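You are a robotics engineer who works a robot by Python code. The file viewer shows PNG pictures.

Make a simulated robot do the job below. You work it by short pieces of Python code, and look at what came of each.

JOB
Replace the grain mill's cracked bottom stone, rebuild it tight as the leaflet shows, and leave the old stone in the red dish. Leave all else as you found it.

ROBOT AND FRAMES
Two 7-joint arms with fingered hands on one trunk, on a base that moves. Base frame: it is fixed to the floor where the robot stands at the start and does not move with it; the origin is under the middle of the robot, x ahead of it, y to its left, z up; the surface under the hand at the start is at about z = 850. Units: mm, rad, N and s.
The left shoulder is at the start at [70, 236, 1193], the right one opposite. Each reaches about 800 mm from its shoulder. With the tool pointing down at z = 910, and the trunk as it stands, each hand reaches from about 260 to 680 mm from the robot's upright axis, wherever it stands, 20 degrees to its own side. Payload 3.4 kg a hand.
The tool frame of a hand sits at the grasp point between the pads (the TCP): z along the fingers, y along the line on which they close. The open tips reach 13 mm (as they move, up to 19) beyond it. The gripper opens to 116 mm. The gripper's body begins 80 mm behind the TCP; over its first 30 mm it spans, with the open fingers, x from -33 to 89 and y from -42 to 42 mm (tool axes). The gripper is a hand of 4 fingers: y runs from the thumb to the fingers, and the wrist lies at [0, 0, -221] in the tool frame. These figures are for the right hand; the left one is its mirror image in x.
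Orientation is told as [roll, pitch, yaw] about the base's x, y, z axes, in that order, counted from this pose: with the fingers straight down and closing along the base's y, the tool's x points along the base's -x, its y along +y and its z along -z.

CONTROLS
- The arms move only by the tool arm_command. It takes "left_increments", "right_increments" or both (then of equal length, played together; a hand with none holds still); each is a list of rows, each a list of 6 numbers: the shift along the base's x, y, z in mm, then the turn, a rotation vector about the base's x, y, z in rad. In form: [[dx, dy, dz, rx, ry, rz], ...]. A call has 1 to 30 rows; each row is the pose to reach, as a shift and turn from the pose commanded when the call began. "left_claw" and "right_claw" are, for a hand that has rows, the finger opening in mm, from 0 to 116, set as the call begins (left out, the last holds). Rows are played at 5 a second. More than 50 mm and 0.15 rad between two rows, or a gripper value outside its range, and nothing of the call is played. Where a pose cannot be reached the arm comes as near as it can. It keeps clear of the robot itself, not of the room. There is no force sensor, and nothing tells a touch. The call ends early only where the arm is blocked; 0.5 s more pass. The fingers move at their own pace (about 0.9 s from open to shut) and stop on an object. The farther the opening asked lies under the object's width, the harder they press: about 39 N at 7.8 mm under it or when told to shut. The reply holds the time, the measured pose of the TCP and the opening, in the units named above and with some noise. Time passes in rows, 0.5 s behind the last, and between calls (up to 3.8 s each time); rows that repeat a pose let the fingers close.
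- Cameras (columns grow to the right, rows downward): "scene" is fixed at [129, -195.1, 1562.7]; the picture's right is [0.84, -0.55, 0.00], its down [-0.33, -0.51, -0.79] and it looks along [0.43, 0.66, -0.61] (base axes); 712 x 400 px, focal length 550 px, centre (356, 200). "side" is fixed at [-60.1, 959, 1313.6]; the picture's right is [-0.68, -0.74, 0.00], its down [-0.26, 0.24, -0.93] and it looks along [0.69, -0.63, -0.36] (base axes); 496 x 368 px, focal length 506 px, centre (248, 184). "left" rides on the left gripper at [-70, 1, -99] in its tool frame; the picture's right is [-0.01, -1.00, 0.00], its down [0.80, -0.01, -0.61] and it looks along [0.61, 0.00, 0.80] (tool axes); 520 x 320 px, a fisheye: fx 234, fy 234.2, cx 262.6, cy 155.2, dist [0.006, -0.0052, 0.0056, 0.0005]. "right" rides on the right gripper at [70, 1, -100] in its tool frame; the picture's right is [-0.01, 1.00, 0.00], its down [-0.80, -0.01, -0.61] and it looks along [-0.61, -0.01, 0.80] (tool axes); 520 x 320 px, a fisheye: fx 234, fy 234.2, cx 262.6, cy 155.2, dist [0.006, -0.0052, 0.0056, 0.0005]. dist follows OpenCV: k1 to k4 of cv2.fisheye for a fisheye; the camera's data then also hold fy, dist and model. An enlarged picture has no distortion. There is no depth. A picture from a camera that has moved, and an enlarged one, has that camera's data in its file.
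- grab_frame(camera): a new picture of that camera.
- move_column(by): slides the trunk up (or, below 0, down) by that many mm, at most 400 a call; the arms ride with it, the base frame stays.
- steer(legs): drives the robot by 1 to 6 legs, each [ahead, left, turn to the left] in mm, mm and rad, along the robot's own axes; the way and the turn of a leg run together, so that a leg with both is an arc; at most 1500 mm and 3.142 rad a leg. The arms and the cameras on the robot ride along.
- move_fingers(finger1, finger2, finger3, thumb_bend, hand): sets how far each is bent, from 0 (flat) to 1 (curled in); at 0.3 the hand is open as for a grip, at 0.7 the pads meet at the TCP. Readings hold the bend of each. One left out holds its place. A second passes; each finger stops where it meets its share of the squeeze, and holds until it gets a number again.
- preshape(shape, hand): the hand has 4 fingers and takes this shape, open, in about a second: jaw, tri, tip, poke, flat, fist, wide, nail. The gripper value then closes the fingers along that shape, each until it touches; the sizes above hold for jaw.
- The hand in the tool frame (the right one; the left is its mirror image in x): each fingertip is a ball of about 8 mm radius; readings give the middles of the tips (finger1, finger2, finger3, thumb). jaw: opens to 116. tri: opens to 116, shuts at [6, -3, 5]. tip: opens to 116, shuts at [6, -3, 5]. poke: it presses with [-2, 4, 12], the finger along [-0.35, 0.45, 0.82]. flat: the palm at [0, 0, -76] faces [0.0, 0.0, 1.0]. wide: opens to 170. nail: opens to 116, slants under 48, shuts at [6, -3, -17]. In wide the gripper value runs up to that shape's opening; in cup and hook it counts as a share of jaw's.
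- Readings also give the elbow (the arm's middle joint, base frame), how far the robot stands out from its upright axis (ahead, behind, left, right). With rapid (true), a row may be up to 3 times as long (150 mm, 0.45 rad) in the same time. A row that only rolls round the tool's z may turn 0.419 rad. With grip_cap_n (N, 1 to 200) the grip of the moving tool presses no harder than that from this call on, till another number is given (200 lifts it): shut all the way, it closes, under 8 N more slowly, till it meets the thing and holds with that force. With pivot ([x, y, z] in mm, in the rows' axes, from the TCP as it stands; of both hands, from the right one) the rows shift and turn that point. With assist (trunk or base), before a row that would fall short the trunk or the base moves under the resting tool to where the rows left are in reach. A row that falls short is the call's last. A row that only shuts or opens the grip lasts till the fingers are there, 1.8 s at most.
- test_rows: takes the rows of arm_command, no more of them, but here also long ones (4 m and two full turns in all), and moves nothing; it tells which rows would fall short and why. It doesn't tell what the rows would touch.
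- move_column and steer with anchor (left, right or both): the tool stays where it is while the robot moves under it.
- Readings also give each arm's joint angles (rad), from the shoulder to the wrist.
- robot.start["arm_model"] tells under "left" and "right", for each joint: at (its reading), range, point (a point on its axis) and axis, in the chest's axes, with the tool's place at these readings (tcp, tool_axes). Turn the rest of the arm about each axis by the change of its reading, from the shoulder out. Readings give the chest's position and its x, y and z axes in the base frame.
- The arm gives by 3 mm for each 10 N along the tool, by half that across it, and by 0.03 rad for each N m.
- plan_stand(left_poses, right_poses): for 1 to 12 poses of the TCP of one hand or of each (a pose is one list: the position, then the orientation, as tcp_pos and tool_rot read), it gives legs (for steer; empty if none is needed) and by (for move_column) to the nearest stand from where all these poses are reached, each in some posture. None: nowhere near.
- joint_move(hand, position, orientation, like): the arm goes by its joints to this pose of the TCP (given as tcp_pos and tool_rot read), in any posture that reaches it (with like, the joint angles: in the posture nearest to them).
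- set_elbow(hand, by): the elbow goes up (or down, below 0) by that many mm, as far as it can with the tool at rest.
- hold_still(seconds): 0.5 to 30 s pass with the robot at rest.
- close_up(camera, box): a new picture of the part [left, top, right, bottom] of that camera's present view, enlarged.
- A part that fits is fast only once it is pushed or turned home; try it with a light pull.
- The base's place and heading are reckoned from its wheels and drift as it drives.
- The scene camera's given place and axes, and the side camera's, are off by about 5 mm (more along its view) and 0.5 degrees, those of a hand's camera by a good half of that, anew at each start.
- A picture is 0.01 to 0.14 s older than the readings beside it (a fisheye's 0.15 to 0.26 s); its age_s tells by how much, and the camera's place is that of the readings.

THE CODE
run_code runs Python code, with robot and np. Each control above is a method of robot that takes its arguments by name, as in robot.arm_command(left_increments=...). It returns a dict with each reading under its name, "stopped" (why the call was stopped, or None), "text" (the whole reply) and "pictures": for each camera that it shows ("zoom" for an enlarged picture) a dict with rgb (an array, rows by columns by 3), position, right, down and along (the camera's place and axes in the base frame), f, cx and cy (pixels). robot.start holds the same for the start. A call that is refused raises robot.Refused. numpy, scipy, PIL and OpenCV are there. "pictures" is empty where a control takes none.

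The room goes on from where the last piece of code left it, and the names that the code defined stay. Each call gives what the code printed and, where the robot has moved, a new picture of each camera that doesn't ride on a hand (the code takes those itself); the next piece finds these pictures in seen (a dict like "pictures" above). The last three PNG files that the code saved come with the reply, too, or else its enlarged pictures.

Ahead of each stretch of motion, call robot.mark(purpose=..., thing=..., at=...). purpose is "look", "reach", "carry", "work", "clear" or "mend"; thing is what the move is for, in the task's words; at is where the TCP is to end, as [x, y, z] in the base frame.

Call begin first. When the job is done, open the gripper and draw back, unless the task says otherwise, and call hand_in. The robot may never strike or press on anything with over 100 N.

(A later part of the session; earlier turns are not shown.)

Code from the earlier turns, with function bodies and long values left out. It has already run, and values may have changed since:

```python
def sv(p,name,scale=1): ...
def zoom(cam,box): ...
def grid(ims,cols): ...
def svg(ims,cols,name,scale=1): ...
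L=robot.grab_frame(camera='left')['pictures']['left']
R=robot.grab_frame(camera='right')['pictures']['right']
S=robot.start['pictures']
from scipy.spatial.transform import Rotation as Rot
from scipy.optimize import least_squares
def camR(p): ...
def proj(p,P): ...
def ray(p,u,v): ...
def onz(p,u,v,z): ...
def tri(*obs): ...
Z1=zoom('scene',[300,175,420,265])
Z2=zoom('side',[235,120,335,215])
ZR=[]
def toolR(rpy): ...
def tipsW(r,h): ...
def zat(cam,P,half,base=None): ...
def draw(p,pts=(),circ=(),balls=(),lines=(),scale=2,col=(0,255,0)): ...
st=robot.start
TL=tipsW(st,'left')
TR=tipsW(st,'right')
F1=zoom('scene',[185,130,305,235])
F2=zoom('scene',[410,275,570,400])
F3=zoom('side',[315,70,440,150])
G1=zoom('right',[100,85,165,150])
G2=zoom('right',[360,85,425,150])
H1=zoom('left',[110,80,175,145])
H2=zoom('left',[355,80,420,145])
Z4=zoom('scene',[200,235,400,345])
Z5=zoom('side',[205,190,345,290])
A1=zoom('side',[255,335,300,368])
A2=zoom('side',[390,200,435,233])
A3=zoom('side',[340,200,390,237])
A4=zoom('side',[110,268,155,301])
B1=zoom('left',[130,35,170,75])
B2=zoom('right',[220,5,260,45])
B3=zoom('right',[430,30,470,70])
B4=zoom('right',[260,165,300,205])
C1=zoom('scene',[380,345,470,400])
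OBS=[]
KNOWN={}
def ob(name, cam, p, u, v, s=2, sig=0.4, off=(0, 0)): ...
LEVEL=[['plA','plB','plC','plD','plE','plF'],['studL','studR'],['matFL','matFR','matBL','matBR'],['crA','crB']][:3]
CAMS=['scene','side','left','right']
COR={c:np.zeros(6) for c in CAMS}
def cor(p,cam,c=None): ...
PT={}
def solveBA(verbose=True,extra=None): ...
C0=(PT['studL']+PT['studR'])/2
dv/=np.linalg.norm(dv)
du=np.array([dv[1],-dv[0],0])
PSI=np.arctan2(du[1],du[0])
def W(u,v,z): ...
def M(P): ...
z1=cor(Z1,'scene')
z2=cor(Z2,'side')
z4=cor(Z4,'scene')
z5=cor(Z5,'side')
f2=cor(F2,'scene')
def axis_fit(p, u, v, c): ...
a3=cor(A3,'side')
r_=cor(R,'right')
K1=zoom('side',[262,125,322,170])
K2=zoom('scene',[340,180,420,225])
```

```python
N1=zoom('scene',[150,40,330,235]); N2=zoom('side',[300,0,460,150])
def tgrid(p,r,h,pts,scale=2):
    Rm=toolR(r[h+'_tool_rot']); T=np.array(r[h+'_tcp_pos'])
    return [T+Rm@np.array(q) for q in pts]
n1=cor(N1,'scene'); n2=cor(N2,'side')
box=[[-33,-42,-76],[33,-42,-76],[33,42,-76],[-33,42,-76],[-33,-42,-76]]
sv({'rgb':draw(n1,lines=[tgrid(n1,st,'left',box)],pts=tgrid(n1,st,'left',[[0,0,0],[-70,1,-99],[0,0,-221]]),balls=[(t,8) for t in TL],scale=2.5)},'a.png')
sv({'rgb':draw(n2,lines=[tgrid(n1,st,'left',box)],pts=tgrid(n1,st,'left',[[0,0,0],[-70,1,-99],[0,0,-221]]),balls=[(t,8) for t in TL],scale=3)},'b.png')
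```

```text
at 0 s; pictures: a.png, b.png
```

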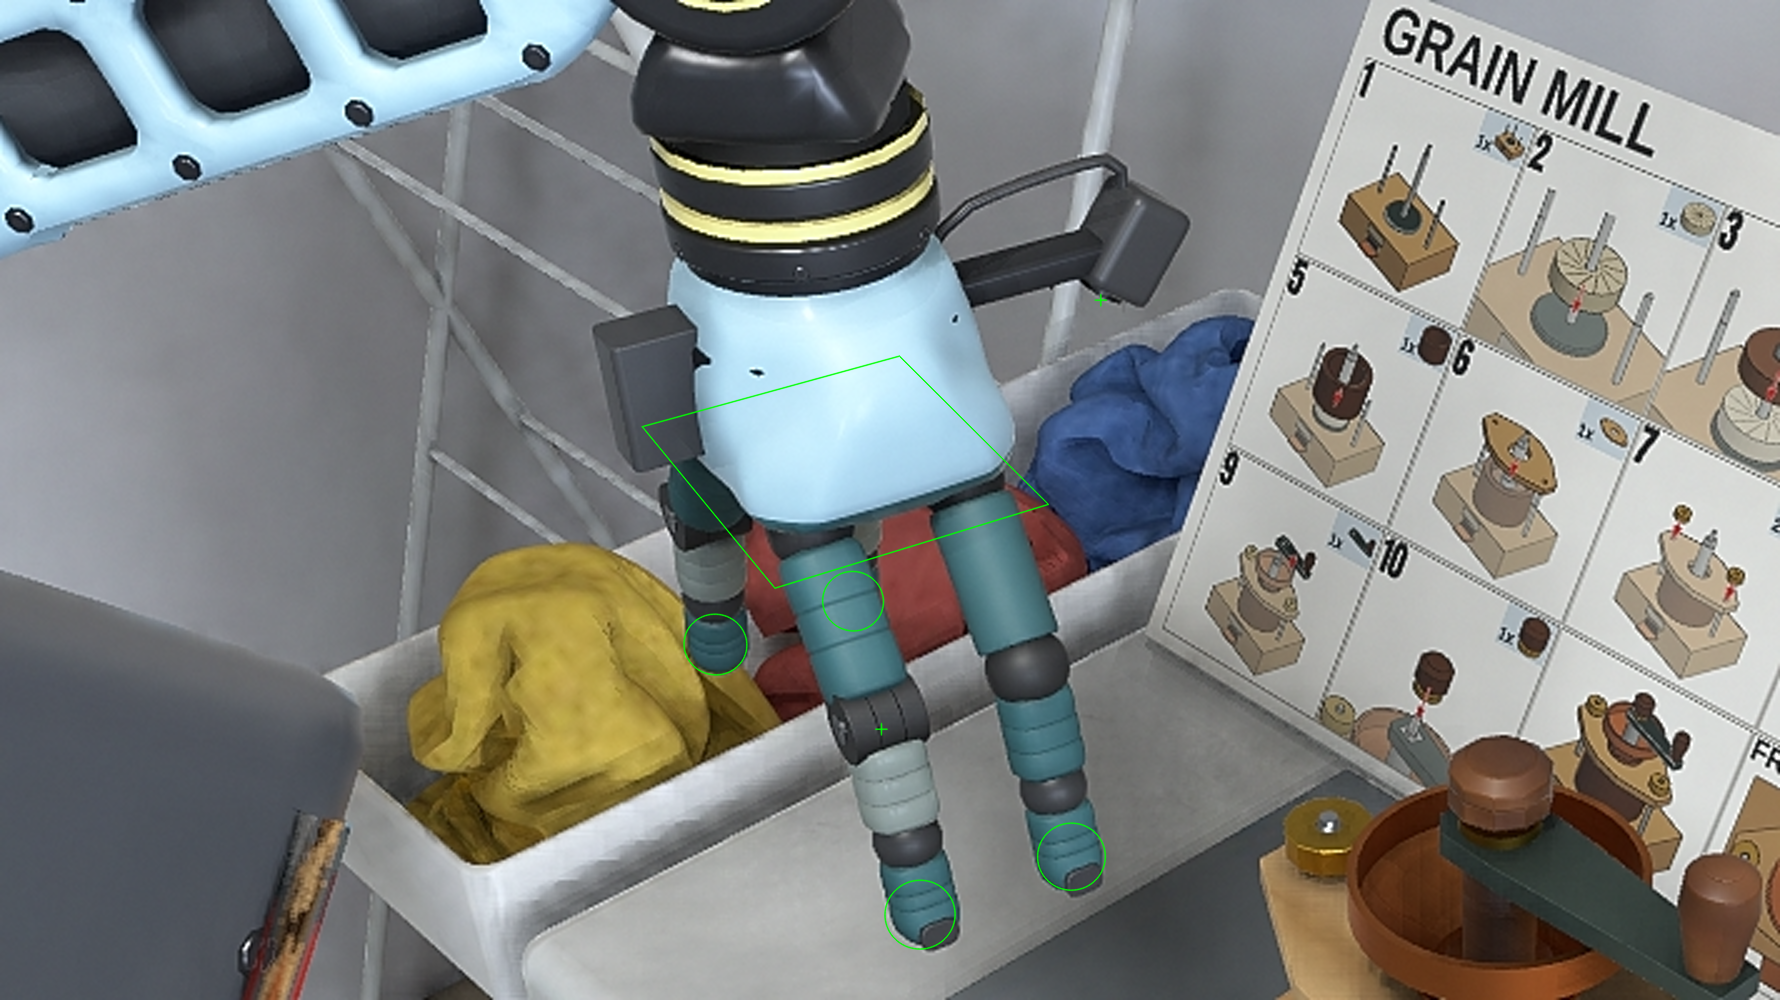

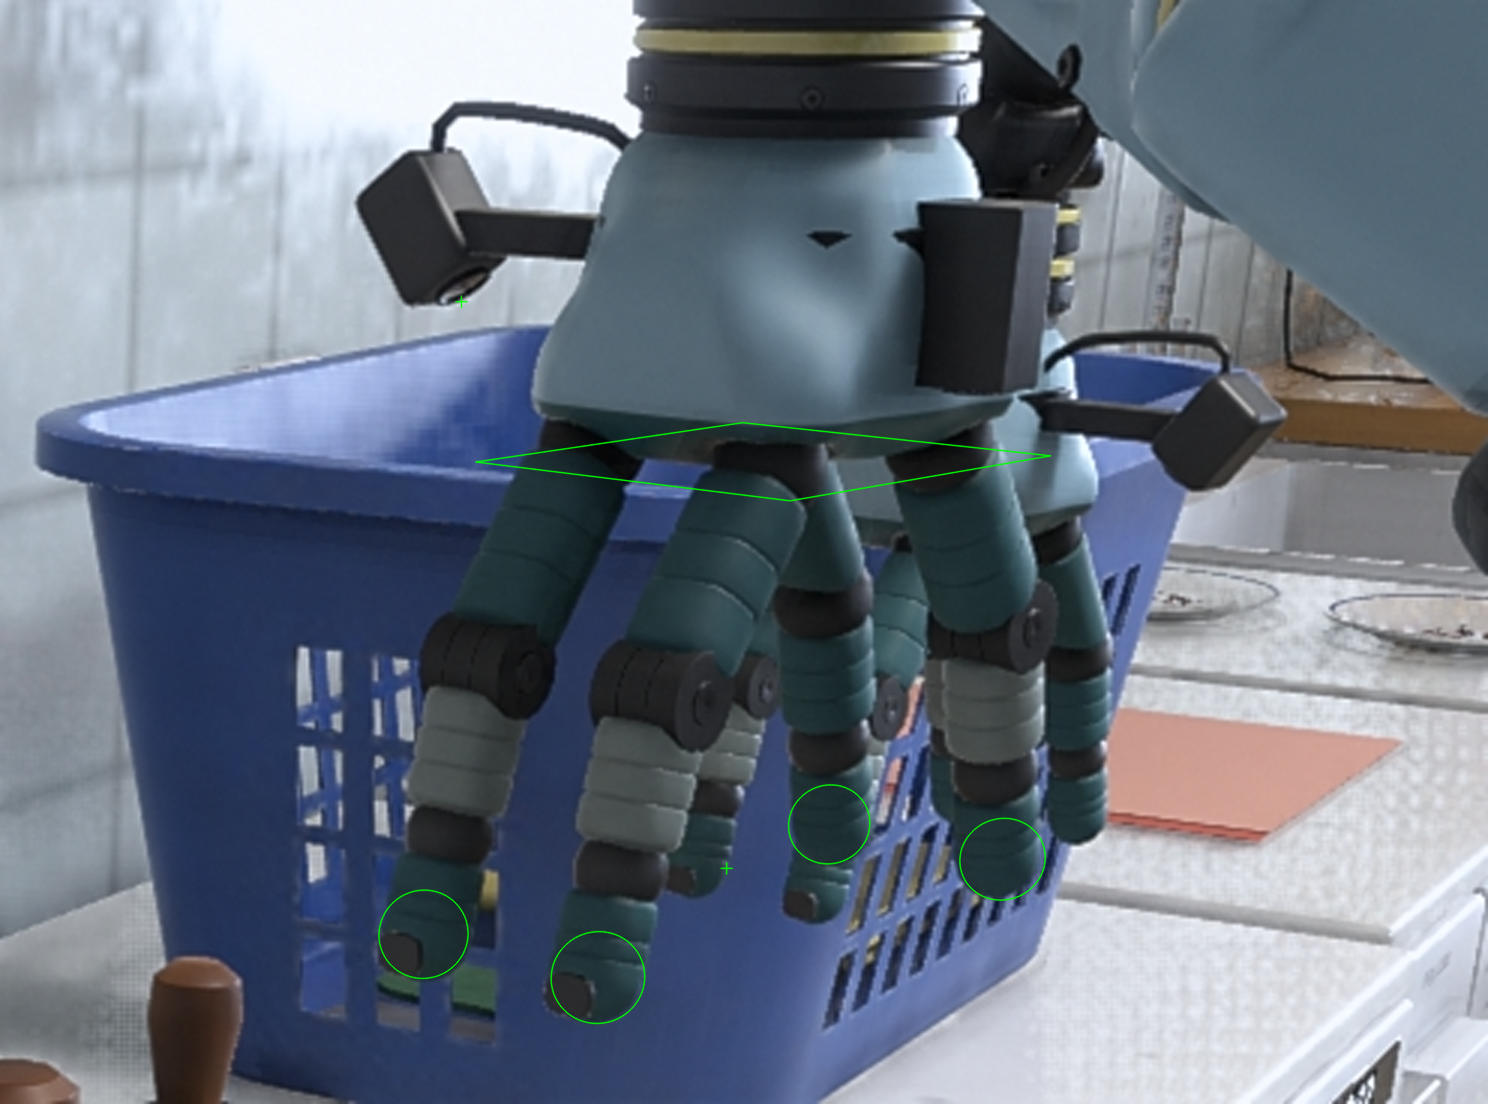

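```python
RL=toolR(st['left_tool_rot']); TLc=np.array(st['left_tcp_pos'])
def toT(P): return ((np.array(P)-TLc)@RL).round(1)
def onx(p,u,v,x):
    d=ray(p,u,v)@RL; o=(p['position']-TLc)@RL; return (o+d*(x-o[0])/d[0]).round(1)
for n,a,b in [('thumb mid',(1028,668),(823,606)),('thumb dist',(1054,790),(829,752)),('f3 dist',(908,843),(993,780)),('f3 mid',(880,718),(995,630)),('box top',(596,325),(1022,203)),('box bot',(637,473),(1007,393)),('box top2',(674,305),(1056,203))]:
    P,e=tri((n1,a[0]/2.5,a[1]/2.5),(n2,b[0]/3,b[1]/3)); print(n,toT(P),e)
for n,u,v,x in [('f1 knuckle',592,435,-19),('f1 mid',487,660,-19),('f1 dist',449,833,-19),('f2 knuckle',770,465,19),('f2 mid',660,692,19),('f2 dist',620,868,19),('f3 kn',945,450,19)]:
    print(n,onx(n2,u/3,v/3,x))
N3=zoom('side',[350,25,430,75]); sv(N3,'a.png',3)
N4=zoom('right',[200,200,320,320]); sv(N4,'b.png',1.5)
```

```text
thumb mid [-18.7 -53.1 -41.5] [0.8 0.8]
thumb dist [-18.7 -60.8 -11.2] [0.6 0.6]
f3 dist [ 18.3 -60.8 -11.2] [0.3 0.3]
f3 mid [ 18.5 -53.8 -41.7] [1. 1.]
box top [  48.1    4.8 -123.3] [0.2 0.2]
box bot [ 46.7  -1.8 -90.6] [1.2 1.2]
box top2 [  39.1  -14.5 -127.2] [6.6 6.6]
f1 knuckle [-19.   26.9 -80.8]
f1 mid [-19.   53.4 -43.5]
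f1 dist [-19.   61.2 -13.1]
f2 knuckle [ 19.   27.5 -79.2]
f2 mid [ 19.   54.7 -43.3]
f2 dist [ 19.   62.2 -13.6]
f3 kn [ 19.  -29.2 -76.8]
at 0 s; pictures: a.png, b.png
```

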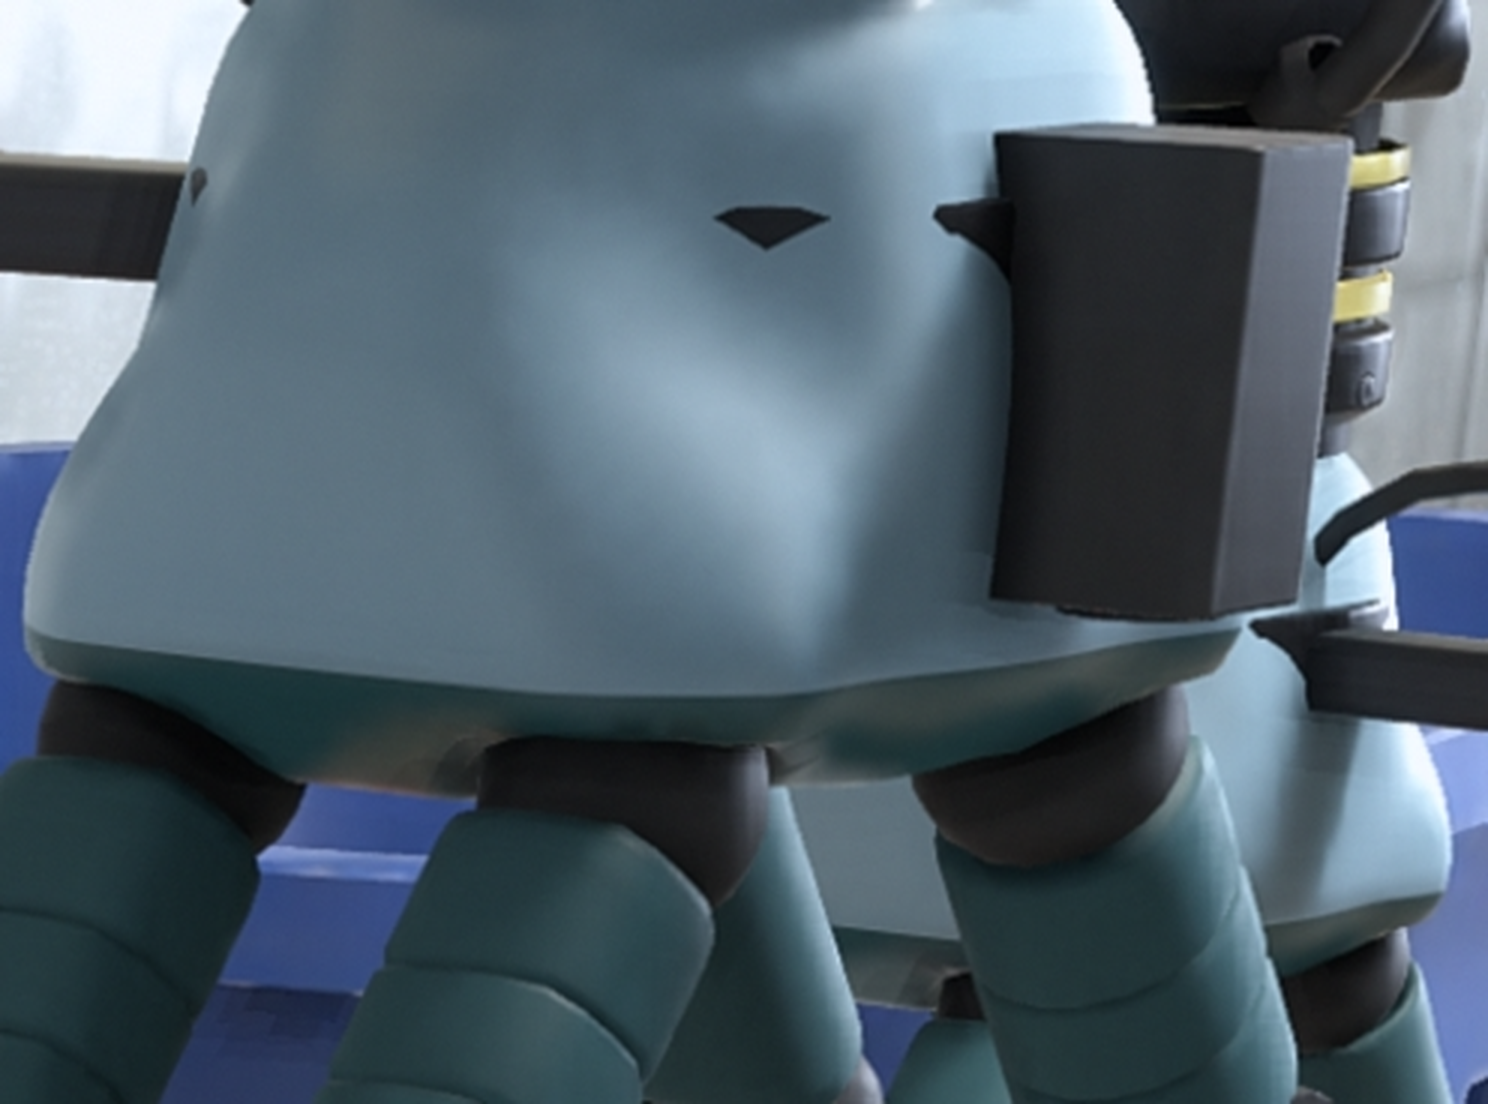

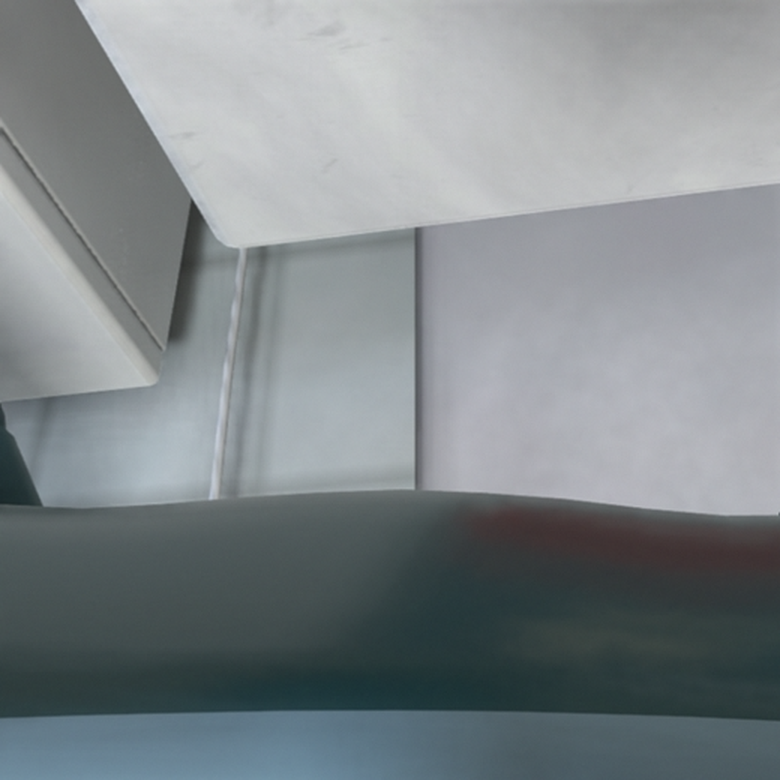

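```python
CMD={'left':np.array([323.3,366.0,1146.6,0,0,0.]),'right':np.array([471.7,58.4,1082.2,0,0,0.])}
LAST={'r':st}; LOG=[]
def rows_from(c,poses):
    Rc=Rot.from_euler('xyz',c[3:]); out=[]; prev=np.zeros(3)
    for p in poses:
        rv=(Rot.from_euler('xyz',p[3:])*Rc.inv()).as_rotvec(); n=np.linalg.norm(rv)
        if n>1e-9:
            ax=rv/n; cands=[ax*(n+2*np.pi*k) for k in (-2,-1,0,1)]; rv=min(cands,key=lambda q:np.linalg.norm(q-prev))
        prev=rv; out.append([float(x) for x in np.r_[p[:3]-c[:3],rv]])
    return out
def path(c,wps,v=40,w=0.135,acc=2.5,blend=25):
    """smooth rows through waypoints; each wp = pose or (pose,v) with v = mm per row on the way to it"""
    P=[np.array(c,float)]; V=[]
    for q in wps:
        if isinstance(q,tuple): P.append(np.array(q[0],float)); V.append(q[1])
        else: P.append(np.array(q,float)); V.append(v)
    T=[max(np.linalg.norm(b[:3]-a[:3])/vv,np.linalg.norm(b[3:]-a[3:])/w,1e-3) for a,b,vv in zip(P[:-1],P[1:],V)]
    t=np.r_[0,np.cumsum(T)]; dt=0.02; k=max(1,int(acc/dt))
    tt=np.arange(-k*dt,t[-1]+k*dt+dt,dt)
    X=np.stack([np.interp(tt,t,[p[j] for p in P]) for j in range(6)],1)
    Xs=np.stack([np.convolve(X[:,j],np.ones(k)/k,'valid') for j in range(6)],1)
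    n=max(1,int(np.ceil((len(Xs)-1)*dt-1e-6)))
    idx=np.linspace(0,len(Xs)-1,n+1)[1:]
    out=np.stack([np.interp(idx,np.arange(len(Xs)),Xs[:,j]) for j in range(6)],1); out[-1]=P[-1]
    return list(out)
def pose(P,yaw,tilt=0,roll=0): return np.array([P[0],P[1],P[2],roll,-tilt,yaw],float)
def wrap(a): return (a+np.pi)%(2*np.pi)-np.pi
def report(r,h='left'):
    c=CMD[h]; e=np.array(r[h+'_tcp_pos'])-c[:3]
    er=(Rot.from_euler('xyz',r[h+'_tool_rot'])*Rot.from_euler('xyz',c[3:]).inv()).as_rotvec()
    print('t',r['clock'],'M',M(r[h+'_tcp_pos']).round(1),'yaw %.3f'%c[5],'err',e.round(1),er.round(3),'w',r[h+'_gripper_width'],'stop',r['stopped'])
    print('   j',r[h+'_joint angles'],'tips',r[h+'_fingertips'])
def play(poses,claw=None,h='left',quiet=False,**kw):
    poses=[np.array(p,float) for p in poses]; r=None
    for i in range(0,len(poses),30):
        ch=poses[i:i+30]; a={h+'_increments':rows_from(CMD[h],ch)}
        if claw is not None and i==0: a[h+'_claw']=float(claw)
        r=robot.arm_command(**a,**kw); CMD[h]=ch[-1].copy(); LAST['r']=r; LOG.append((CMD[h].copy(),h,{k:v for k,v in r.items() if k!='pictures'}))
        if r['stopped']:
            print('STOPPED',r['text']); report(r,h); raise RuntimeError('stopped')
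    if not quiet: report(r,h)
    return r
def go(wps,claw=None,h='left',v=40,w=0.135,acc=2.0,**kw): return play(path(CMD[h],wps,v,w,acc),claw,h,**kw)
def test(poses,h='left',c=None):
    r=robot.test_rows(**{h+'_increments':rows_from(CMD[h] if c is None else c,[np.array(p,float) for p in poses])}); print(r['text']); return r
r=robot.grab_frame(camera='left'); print(r.keys(), r['text'])
test([pose(W(0,0,1110),y) for y in (0,-1,-2,-3,-4,-4.4,-4.6,-4.8,-5,-5.2)])
test([pose(W(0,0,1062),y) for y in (0,0.5,0.7,0.9,1.0,1.1,1.2,1.4)])
```

```text
dict_keys(['stopped', 'text', 'taken', 'pictures']) taken
left hand would fall short: row 10 (row 10: joint 1, 7 at its end (1 is at the shoulder); short by 1.0 mm and 0.227 rad; another posture of the arm reaches the last pose; with assist the robot looks for a place from which the rows are in reach)
left fingertips at the last pose, as now bent (base frame): [[459.0, 412.0, 1105.0], [442.0, 379.0, 1105.0], [558.0, 317.0, 1105.0], [576.0, 350.0, 1105.0]]
left hand would fall short: row 8 (row 8: joint 2, 7 at its end (1 is at the shoulder); short by 3.0 mm and 0.052 rad; another posture of the arm reaches the last pose; with assist the robot looks for a place from which the rows are in reach)
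left fingertips at the last pose, as now bent (base frame): [[447.0, 394.0, 1057.0], [441.0, 357.0, 1057.0], [571.0, 335.0, 1057.0], [577.0, 372.0, 1057.0]]
at 0 s; pictures: scene, side
```

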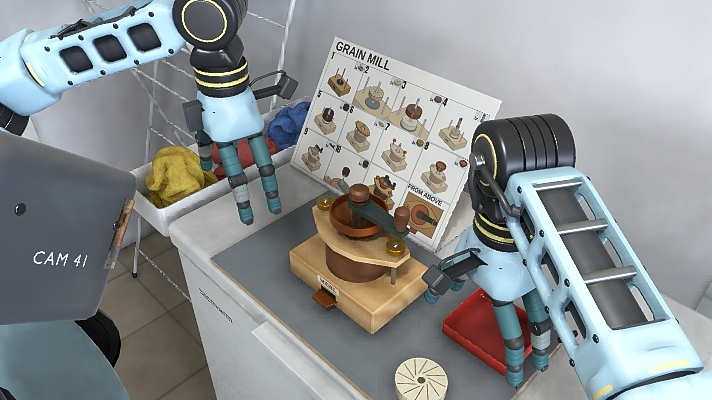

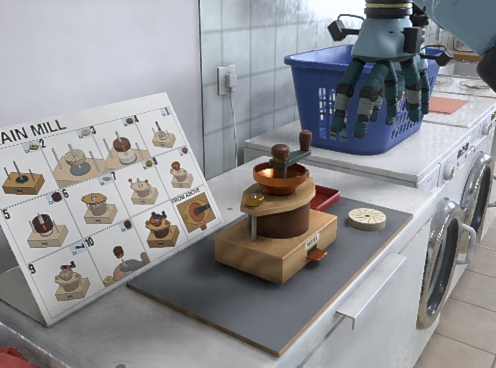

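```python
k2=cor(K2,'scene'); k1=cor(K1,'side')
def polyfit_(p,uv,s,z,n,c=None):
    P=np.array([onz(p,u/s,v/s,z)[:2] for u,v in uv])
    if c is None:
        f=least_squares(lambda x:np.linalg.norm(P-x[:2],axis=1)-x[2],np.r_[P.mean(0),15]).x; c=f[:2]
    d=P-c[:2]; a=np.degrees(np.arctan2(d[:,1],d[:,0]))
    m=np.degrees(np.angle(np.exp(1j*np.radians(a)*n).mean()))/n
    return c.round(1),np.linalg.norm(d,axis=1).round(1),a.round(1),round(m,1)
print(polyfit_(k2,[(316,275),(425,266),(212,245),(503,222),(523,154),(158,190)],2,1060.3,10))
print(polyfit_(k2,[(316,392),(425,383),(212,360),(506,337),(160,303)],2,1049,10))
print(polyfit_(cor(ZR[0],'right'),[(431,317),(345,350),(272,403),(235,465),(241,516),(284,535),(357,531),(438,498),(510,448),(550,392),(552,343),(507,313)],1.4,997,12))
print(polyfit_(z1,[(329,243),(346,264),(377,276),(415,276),(329,221),(357,194),(390,183),(428,184),(461,196)],2,997,12))
s_=cor(S['scene'],'scene'); d_=cor(S['side'],'side')
print('washer FL',M(onz(s_,170,227,851)),'left edge',M(onz(s_,290,167,851)))
print('leaflet corners',M(tri((s_,292,166),(d_,47,327))[0]),M(onz(s_,436,252,851)),M(tri((s_,502,100),(d_,166,92))[0]))
for u,v in [(978,92),(1113,368),(1310,340)]: print(M(onz(r_,(u-780)/1.5,v/1.5,851)))
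```

```text
(array([510.1, 367.3]), array([15.8, 16. , 15.9, 16. , 15.8, 16. ]), array([-130.6,  -96.5, -166.5,  -63.2,  -26.8,  160.4]), np.float64(12.1))
(array([509.7, 366. ]), array([16.2, 16.2, 16.2, 16.2, 16.2]), array([-131.5,  -97.7, -167.2,  -63.4,  159.7]), np.float64(12.0))
(array([525.9, 289.4]), array([14.9, 15. , 15.1, 14.7, 15. , 14.9, 15. , 14.8, 15.1, 14.9, 14.9, 14.9]), array([-161.9, -132.3, -102.9,  -70.8,  -37.4,  -10.3,   20.4,   50.2,   79.8,  108.2,  136.8,  168.4]), np.float64(-11.0))
(array([492.2, 441.9]), array([14.6, 14.9, 14.9, 14.4, 14.6, 14.5, 14.9, 14.7, 14.7]), array([ 164. , -167.4, -140.4, -112.6,  137.1,   97.9,   70.2,   41.9,   12.6]), np.float64(11.4))
washer FL [-150.563  374.793  851.   ] left edge [153.943 370.278 851.   ]
leaflet corners [163.512 373.813 849.3  ] [165.234 -43.324 851.   ] [ 307.22   -44.981 1116.2  ]
[-148.171 -490.797  851.   ]
[ 353.125 -511.364  851.   ]
[ 350.147 -157.249  851.   ]
at 0 s; pictures: none, as the robot has not moved
```

```python
def mark(p,thing,at): robot.mark(purpose=p,thing=thing,at=[float(round(x,1)) for x in at[:3]])
Y0=np.radians(30.3-288)
mark('reach','knob on top of the grain mill',W(0,0,1064))
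try:
    r=go([pose(W(0,0,1092),Y0)],claw=44,w=0.3,acc=2.5)
except robot.Refused as e:
    print('refused',e)
```

```text
refused row 2 steps farther than a row can; nothing moved
at 0 s; pictures: scene, side
```

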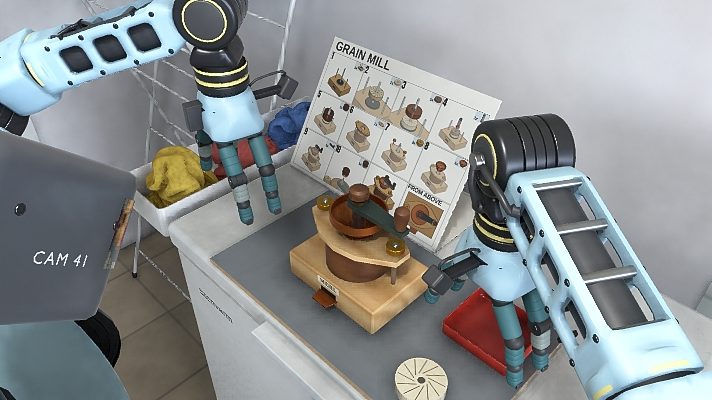

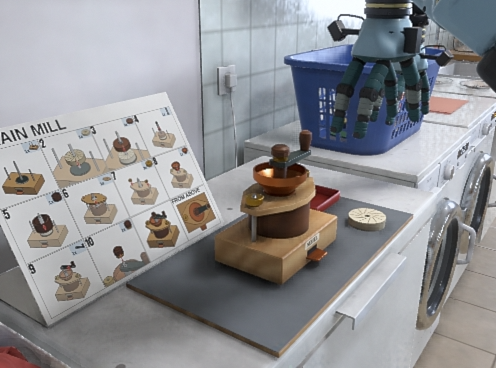

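```python
r=go([pose(W(0,0,1092),Y0)],claw=44,w=0.28,acc=2.5,rapid=True)
def hand(): return robot.grab_frame(camera='left')['pictures']['left']
def zc(cam,P,half,base=None):
    b=base or (cor(S[cam],cam) if cam in('scene','side') else cor(robot.grab_frame(camera=cam)['pictures'][cam],cam))
    return cor(zat(cam,P,half,b),cam)
def rawzc(cam,P,half):
    b=(cor(S[cam],cam) if cam in('scene','side') else cor(robot.grab_frame(camera=cam)['pictures'][cam],cam))
    return zat(cam,P,half,b)
h1=rawzc('left',W(0,0,1065),45); T=tipsW(r,'left')
kc=[(W(0,0,1064.6),10),(W(0,0,1060.3),16.2),(W(0,0,1049),16.2)]
sv({'rgb':draw(cor(h1,'left'),circ=kc,balls=[(t,8) for t in T],scale=2)},'a.png')
e1=zc('side',W(0,0,1105),55); e2=zc('scene',W(0,0,1105),60)
sv({'rgb':draw(e1,balls=[(t,8) for t in T],scale=2.5)},'b.png'); sv({'rgb':draw(e2,balls=[(t,8) for t in T],scale=2)},'c.png')
```

```text
t 5.2 M [  -1.7   -3.1 1093.7] yaw -4.498 err [-1.  -3.4  1.7] [0.001 0.001 0.005] w 44.1 stop None
   j [-0.773, 2.224, 0.812, 1.45, 2.023, -1.553, -2.574] tips [[-18.2, 29.9, 3.8], [18.8, 29.5, 4.2], [19.0, -29.7, 4.2], [-19.0, -29.8, 4.2]]
at 5 s; pictures: scene, side, a.png, b.png, c.png
```

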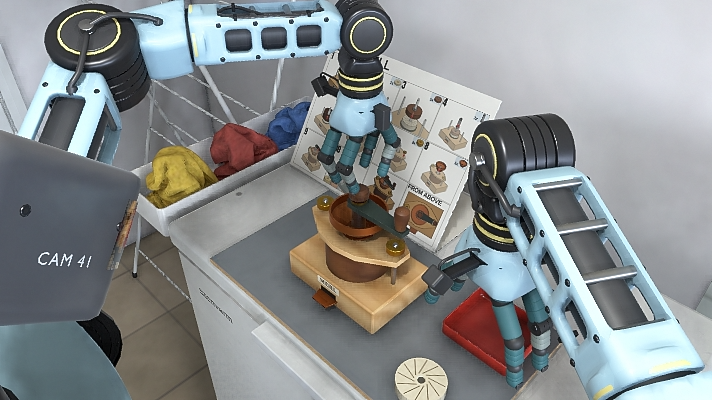

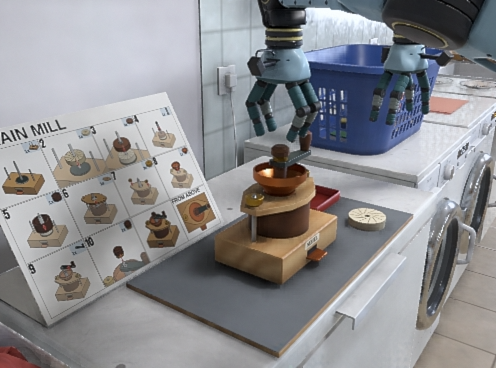

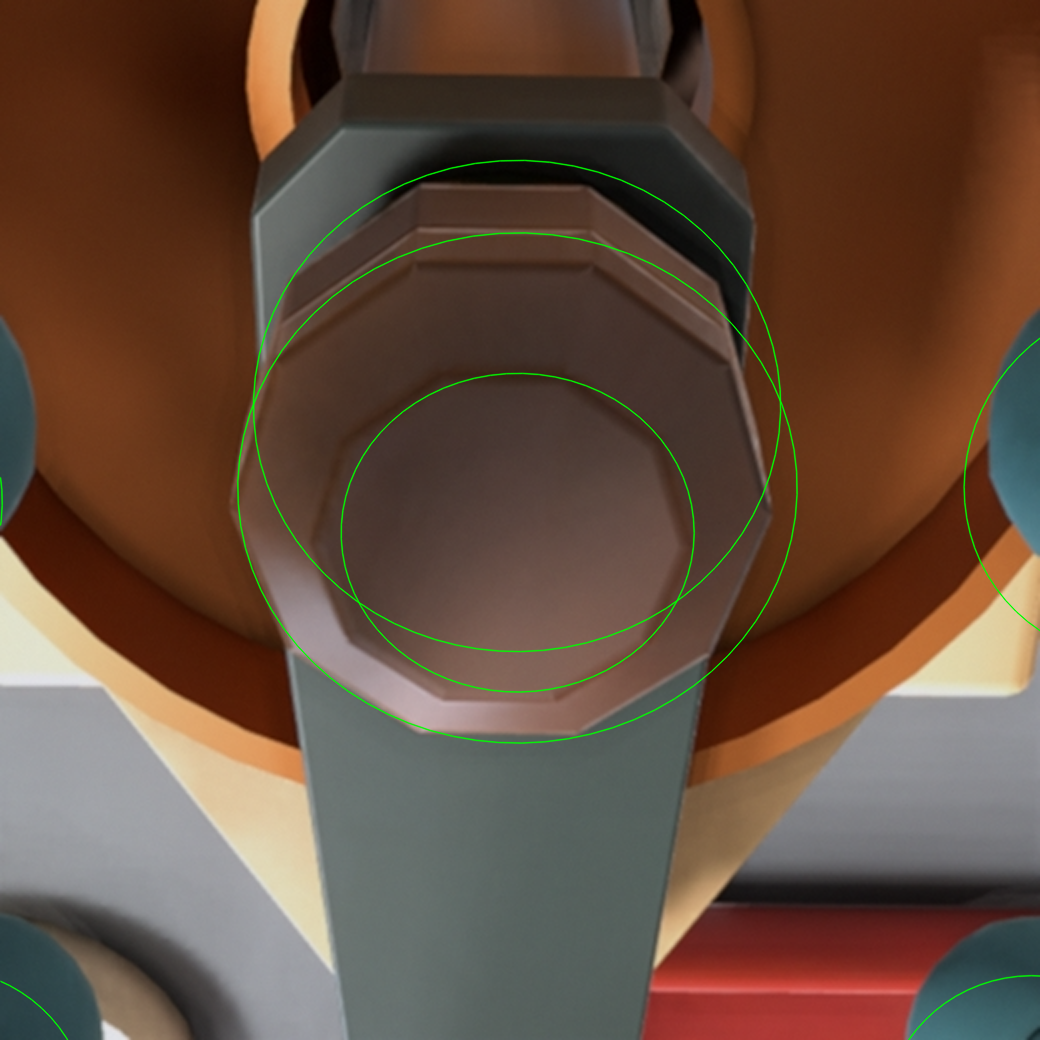

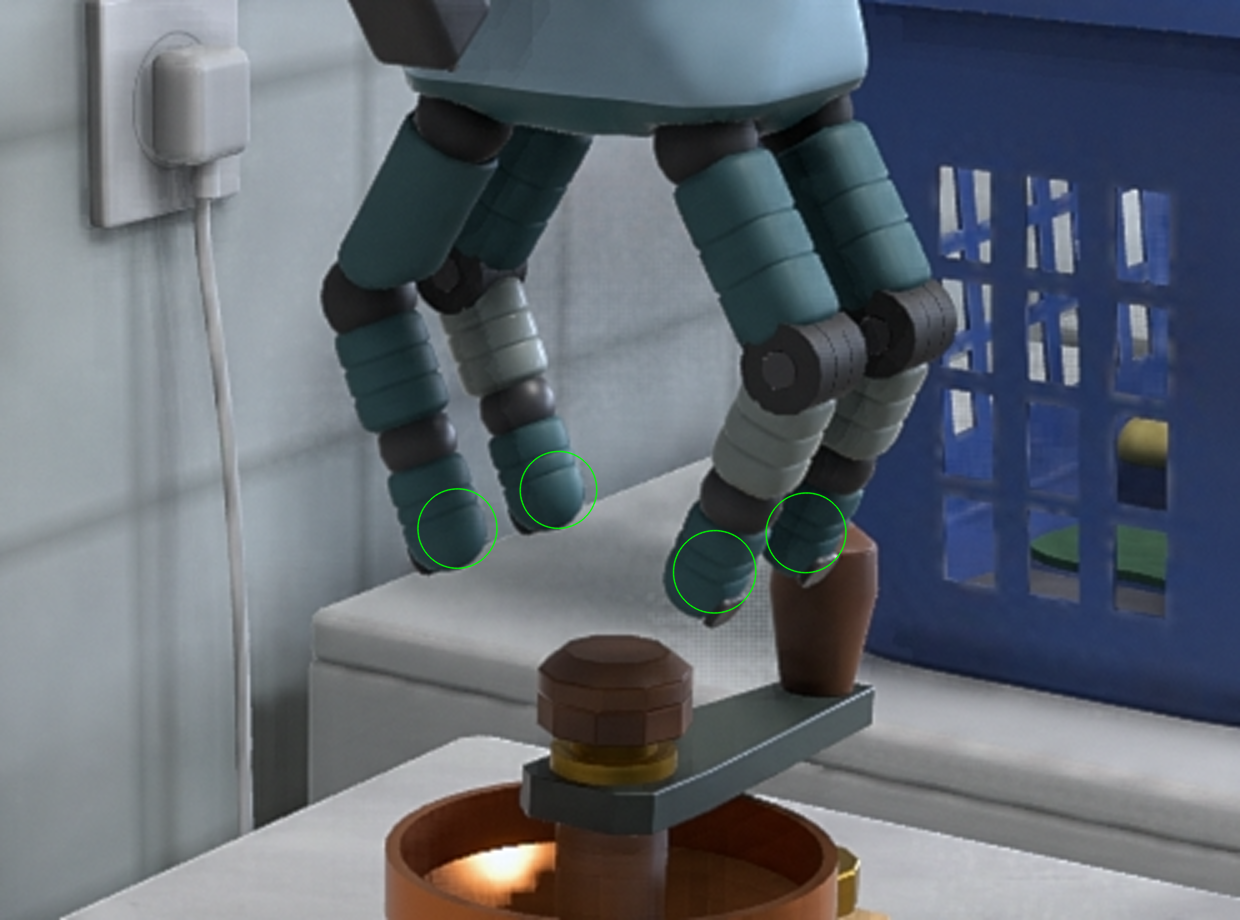

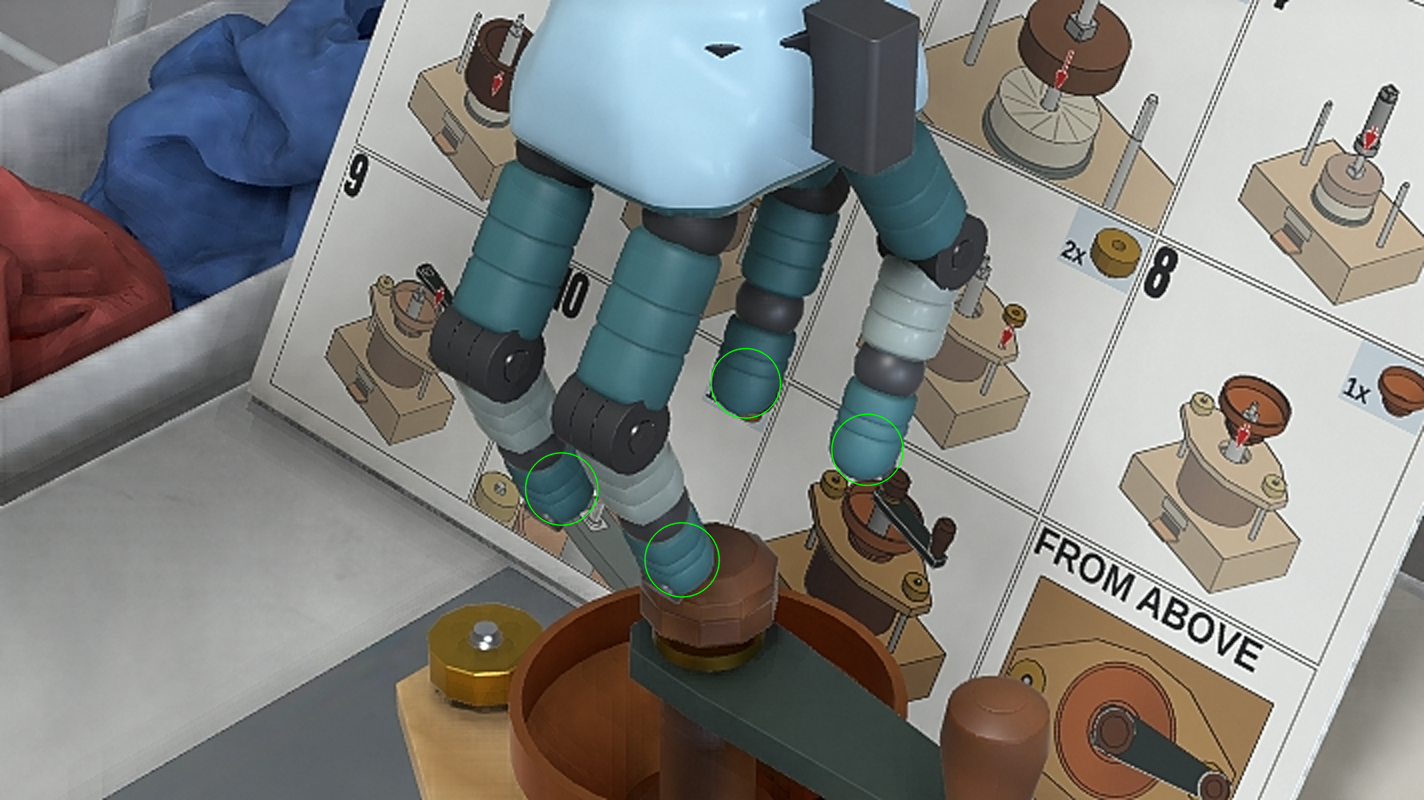

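```python
def orth(Mx): U,_,Vt=np.linalg.svd(Mx); return U@Vt
CT={}
for h,p in (('left',L),('right',R)):
    Rt=toolR(st[h+'_tool_rot']); CT[h]=(Rt.T@(p['position']-np.array(st[h+'_tcp_pos'])),orth(camR(p))@Rt)
    print(CT[h])
def tcp_of(p,h='left'):
    Rt=CT[h][1].T@orth(camR(p)); return p['position']-Rt@CT[h][0],Rt
def now(h='left',show=True):
    p=robot.grab_frame(camera=h)['pictures'][h]; P,Rt=tcp_of(p,h)
    er=Rot.from_matrix(Rt@toolR(CMD[h][3:]).T).as_rotvec()
    if show: print('now M',M(P).round(1),'err',(P-CMD[h][:3]).round(1),er.round(4))
    return P,Rt
for i in range(4): now()
print(tcp_of(h1)[0]-CMD['left'][:3])
print(r['chest position'],r['left_elbow'],r['right_tcp_pos'],r['robot x, y, heading'])
```

```text
(array([-70.802,   1.3  , -98.842]), array([[-0.01 , -1.   , -0.001],
       [ 0.795, -0.007, -0.607],
       [ 0.607, -0.007,  0.795]]))
(array([  69.9  ,    0.199, -100.271]), array([[-0.008,  1.   , -0.001],
       [-0.796, -0.007, -0.605],
       [-0.605, -0.003,  0.796]]))
now M [  -0.4   -2.1 1092.9] err [ 0.  -2.1  0.9] [0.001 0.002 0.003]
now M [  -0.4   -2.1 1092.9] err [ 0.  -2.1  0.9] [0.001 0.002 0.003]
now M [  -0.4   -2.1 1092.9] err [ 0.  -2.1  0.9] [0.001 0.002 0.003]
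now M [  -0.4   -2.1 1092.9] err [ 0.  -2.1  0.9] [0.001 0.002 0.003]
[ 0.035 -2.131  0.948]
[3.9, 2.0, 1192.9] [212.9, 441.1, 1310.7] [471.3, 58.2, 1082.3] [1.0, -2.0, -0.001]
at 5 s; pictures: none, as the robot has not moved
```

```python
Pn,Rn=now()
Tn=Pn+np.array([[-19,30,4.1],[19,30,4.1],[19,-30,4.1],[-19,-30,4.1]])@Rn.T
h2=rawzc('left',Pn+Rn@np.array([0,0,0]),110)
sv({'rgb':draw(cor(h2,'left'),circ=kc+[(W(0,0,1022),47)],pts=[PT['handle'],PT['crA'],PT['studL'],PT['studR']],balls=[(t,8) for t in Tn],scale=2.5)},'a.png')
sv({'rgb':draw(e1,balls=[(t,8) for t in Tn],scale=2.5)},'b.png')
h3=hand(); sv({'rgb':draw(cor(h3,'left'),pts=[PT[n] for n in PT if n[0]!='T'],scale=3)},'c.png')
```

```text
now M [  -0.4   -2.1 1092.9] err [ 0.  -2.1  0.9] [0.001 0.002 0.003]
at 5 s; pictures: a.png, b.png, c.png
```

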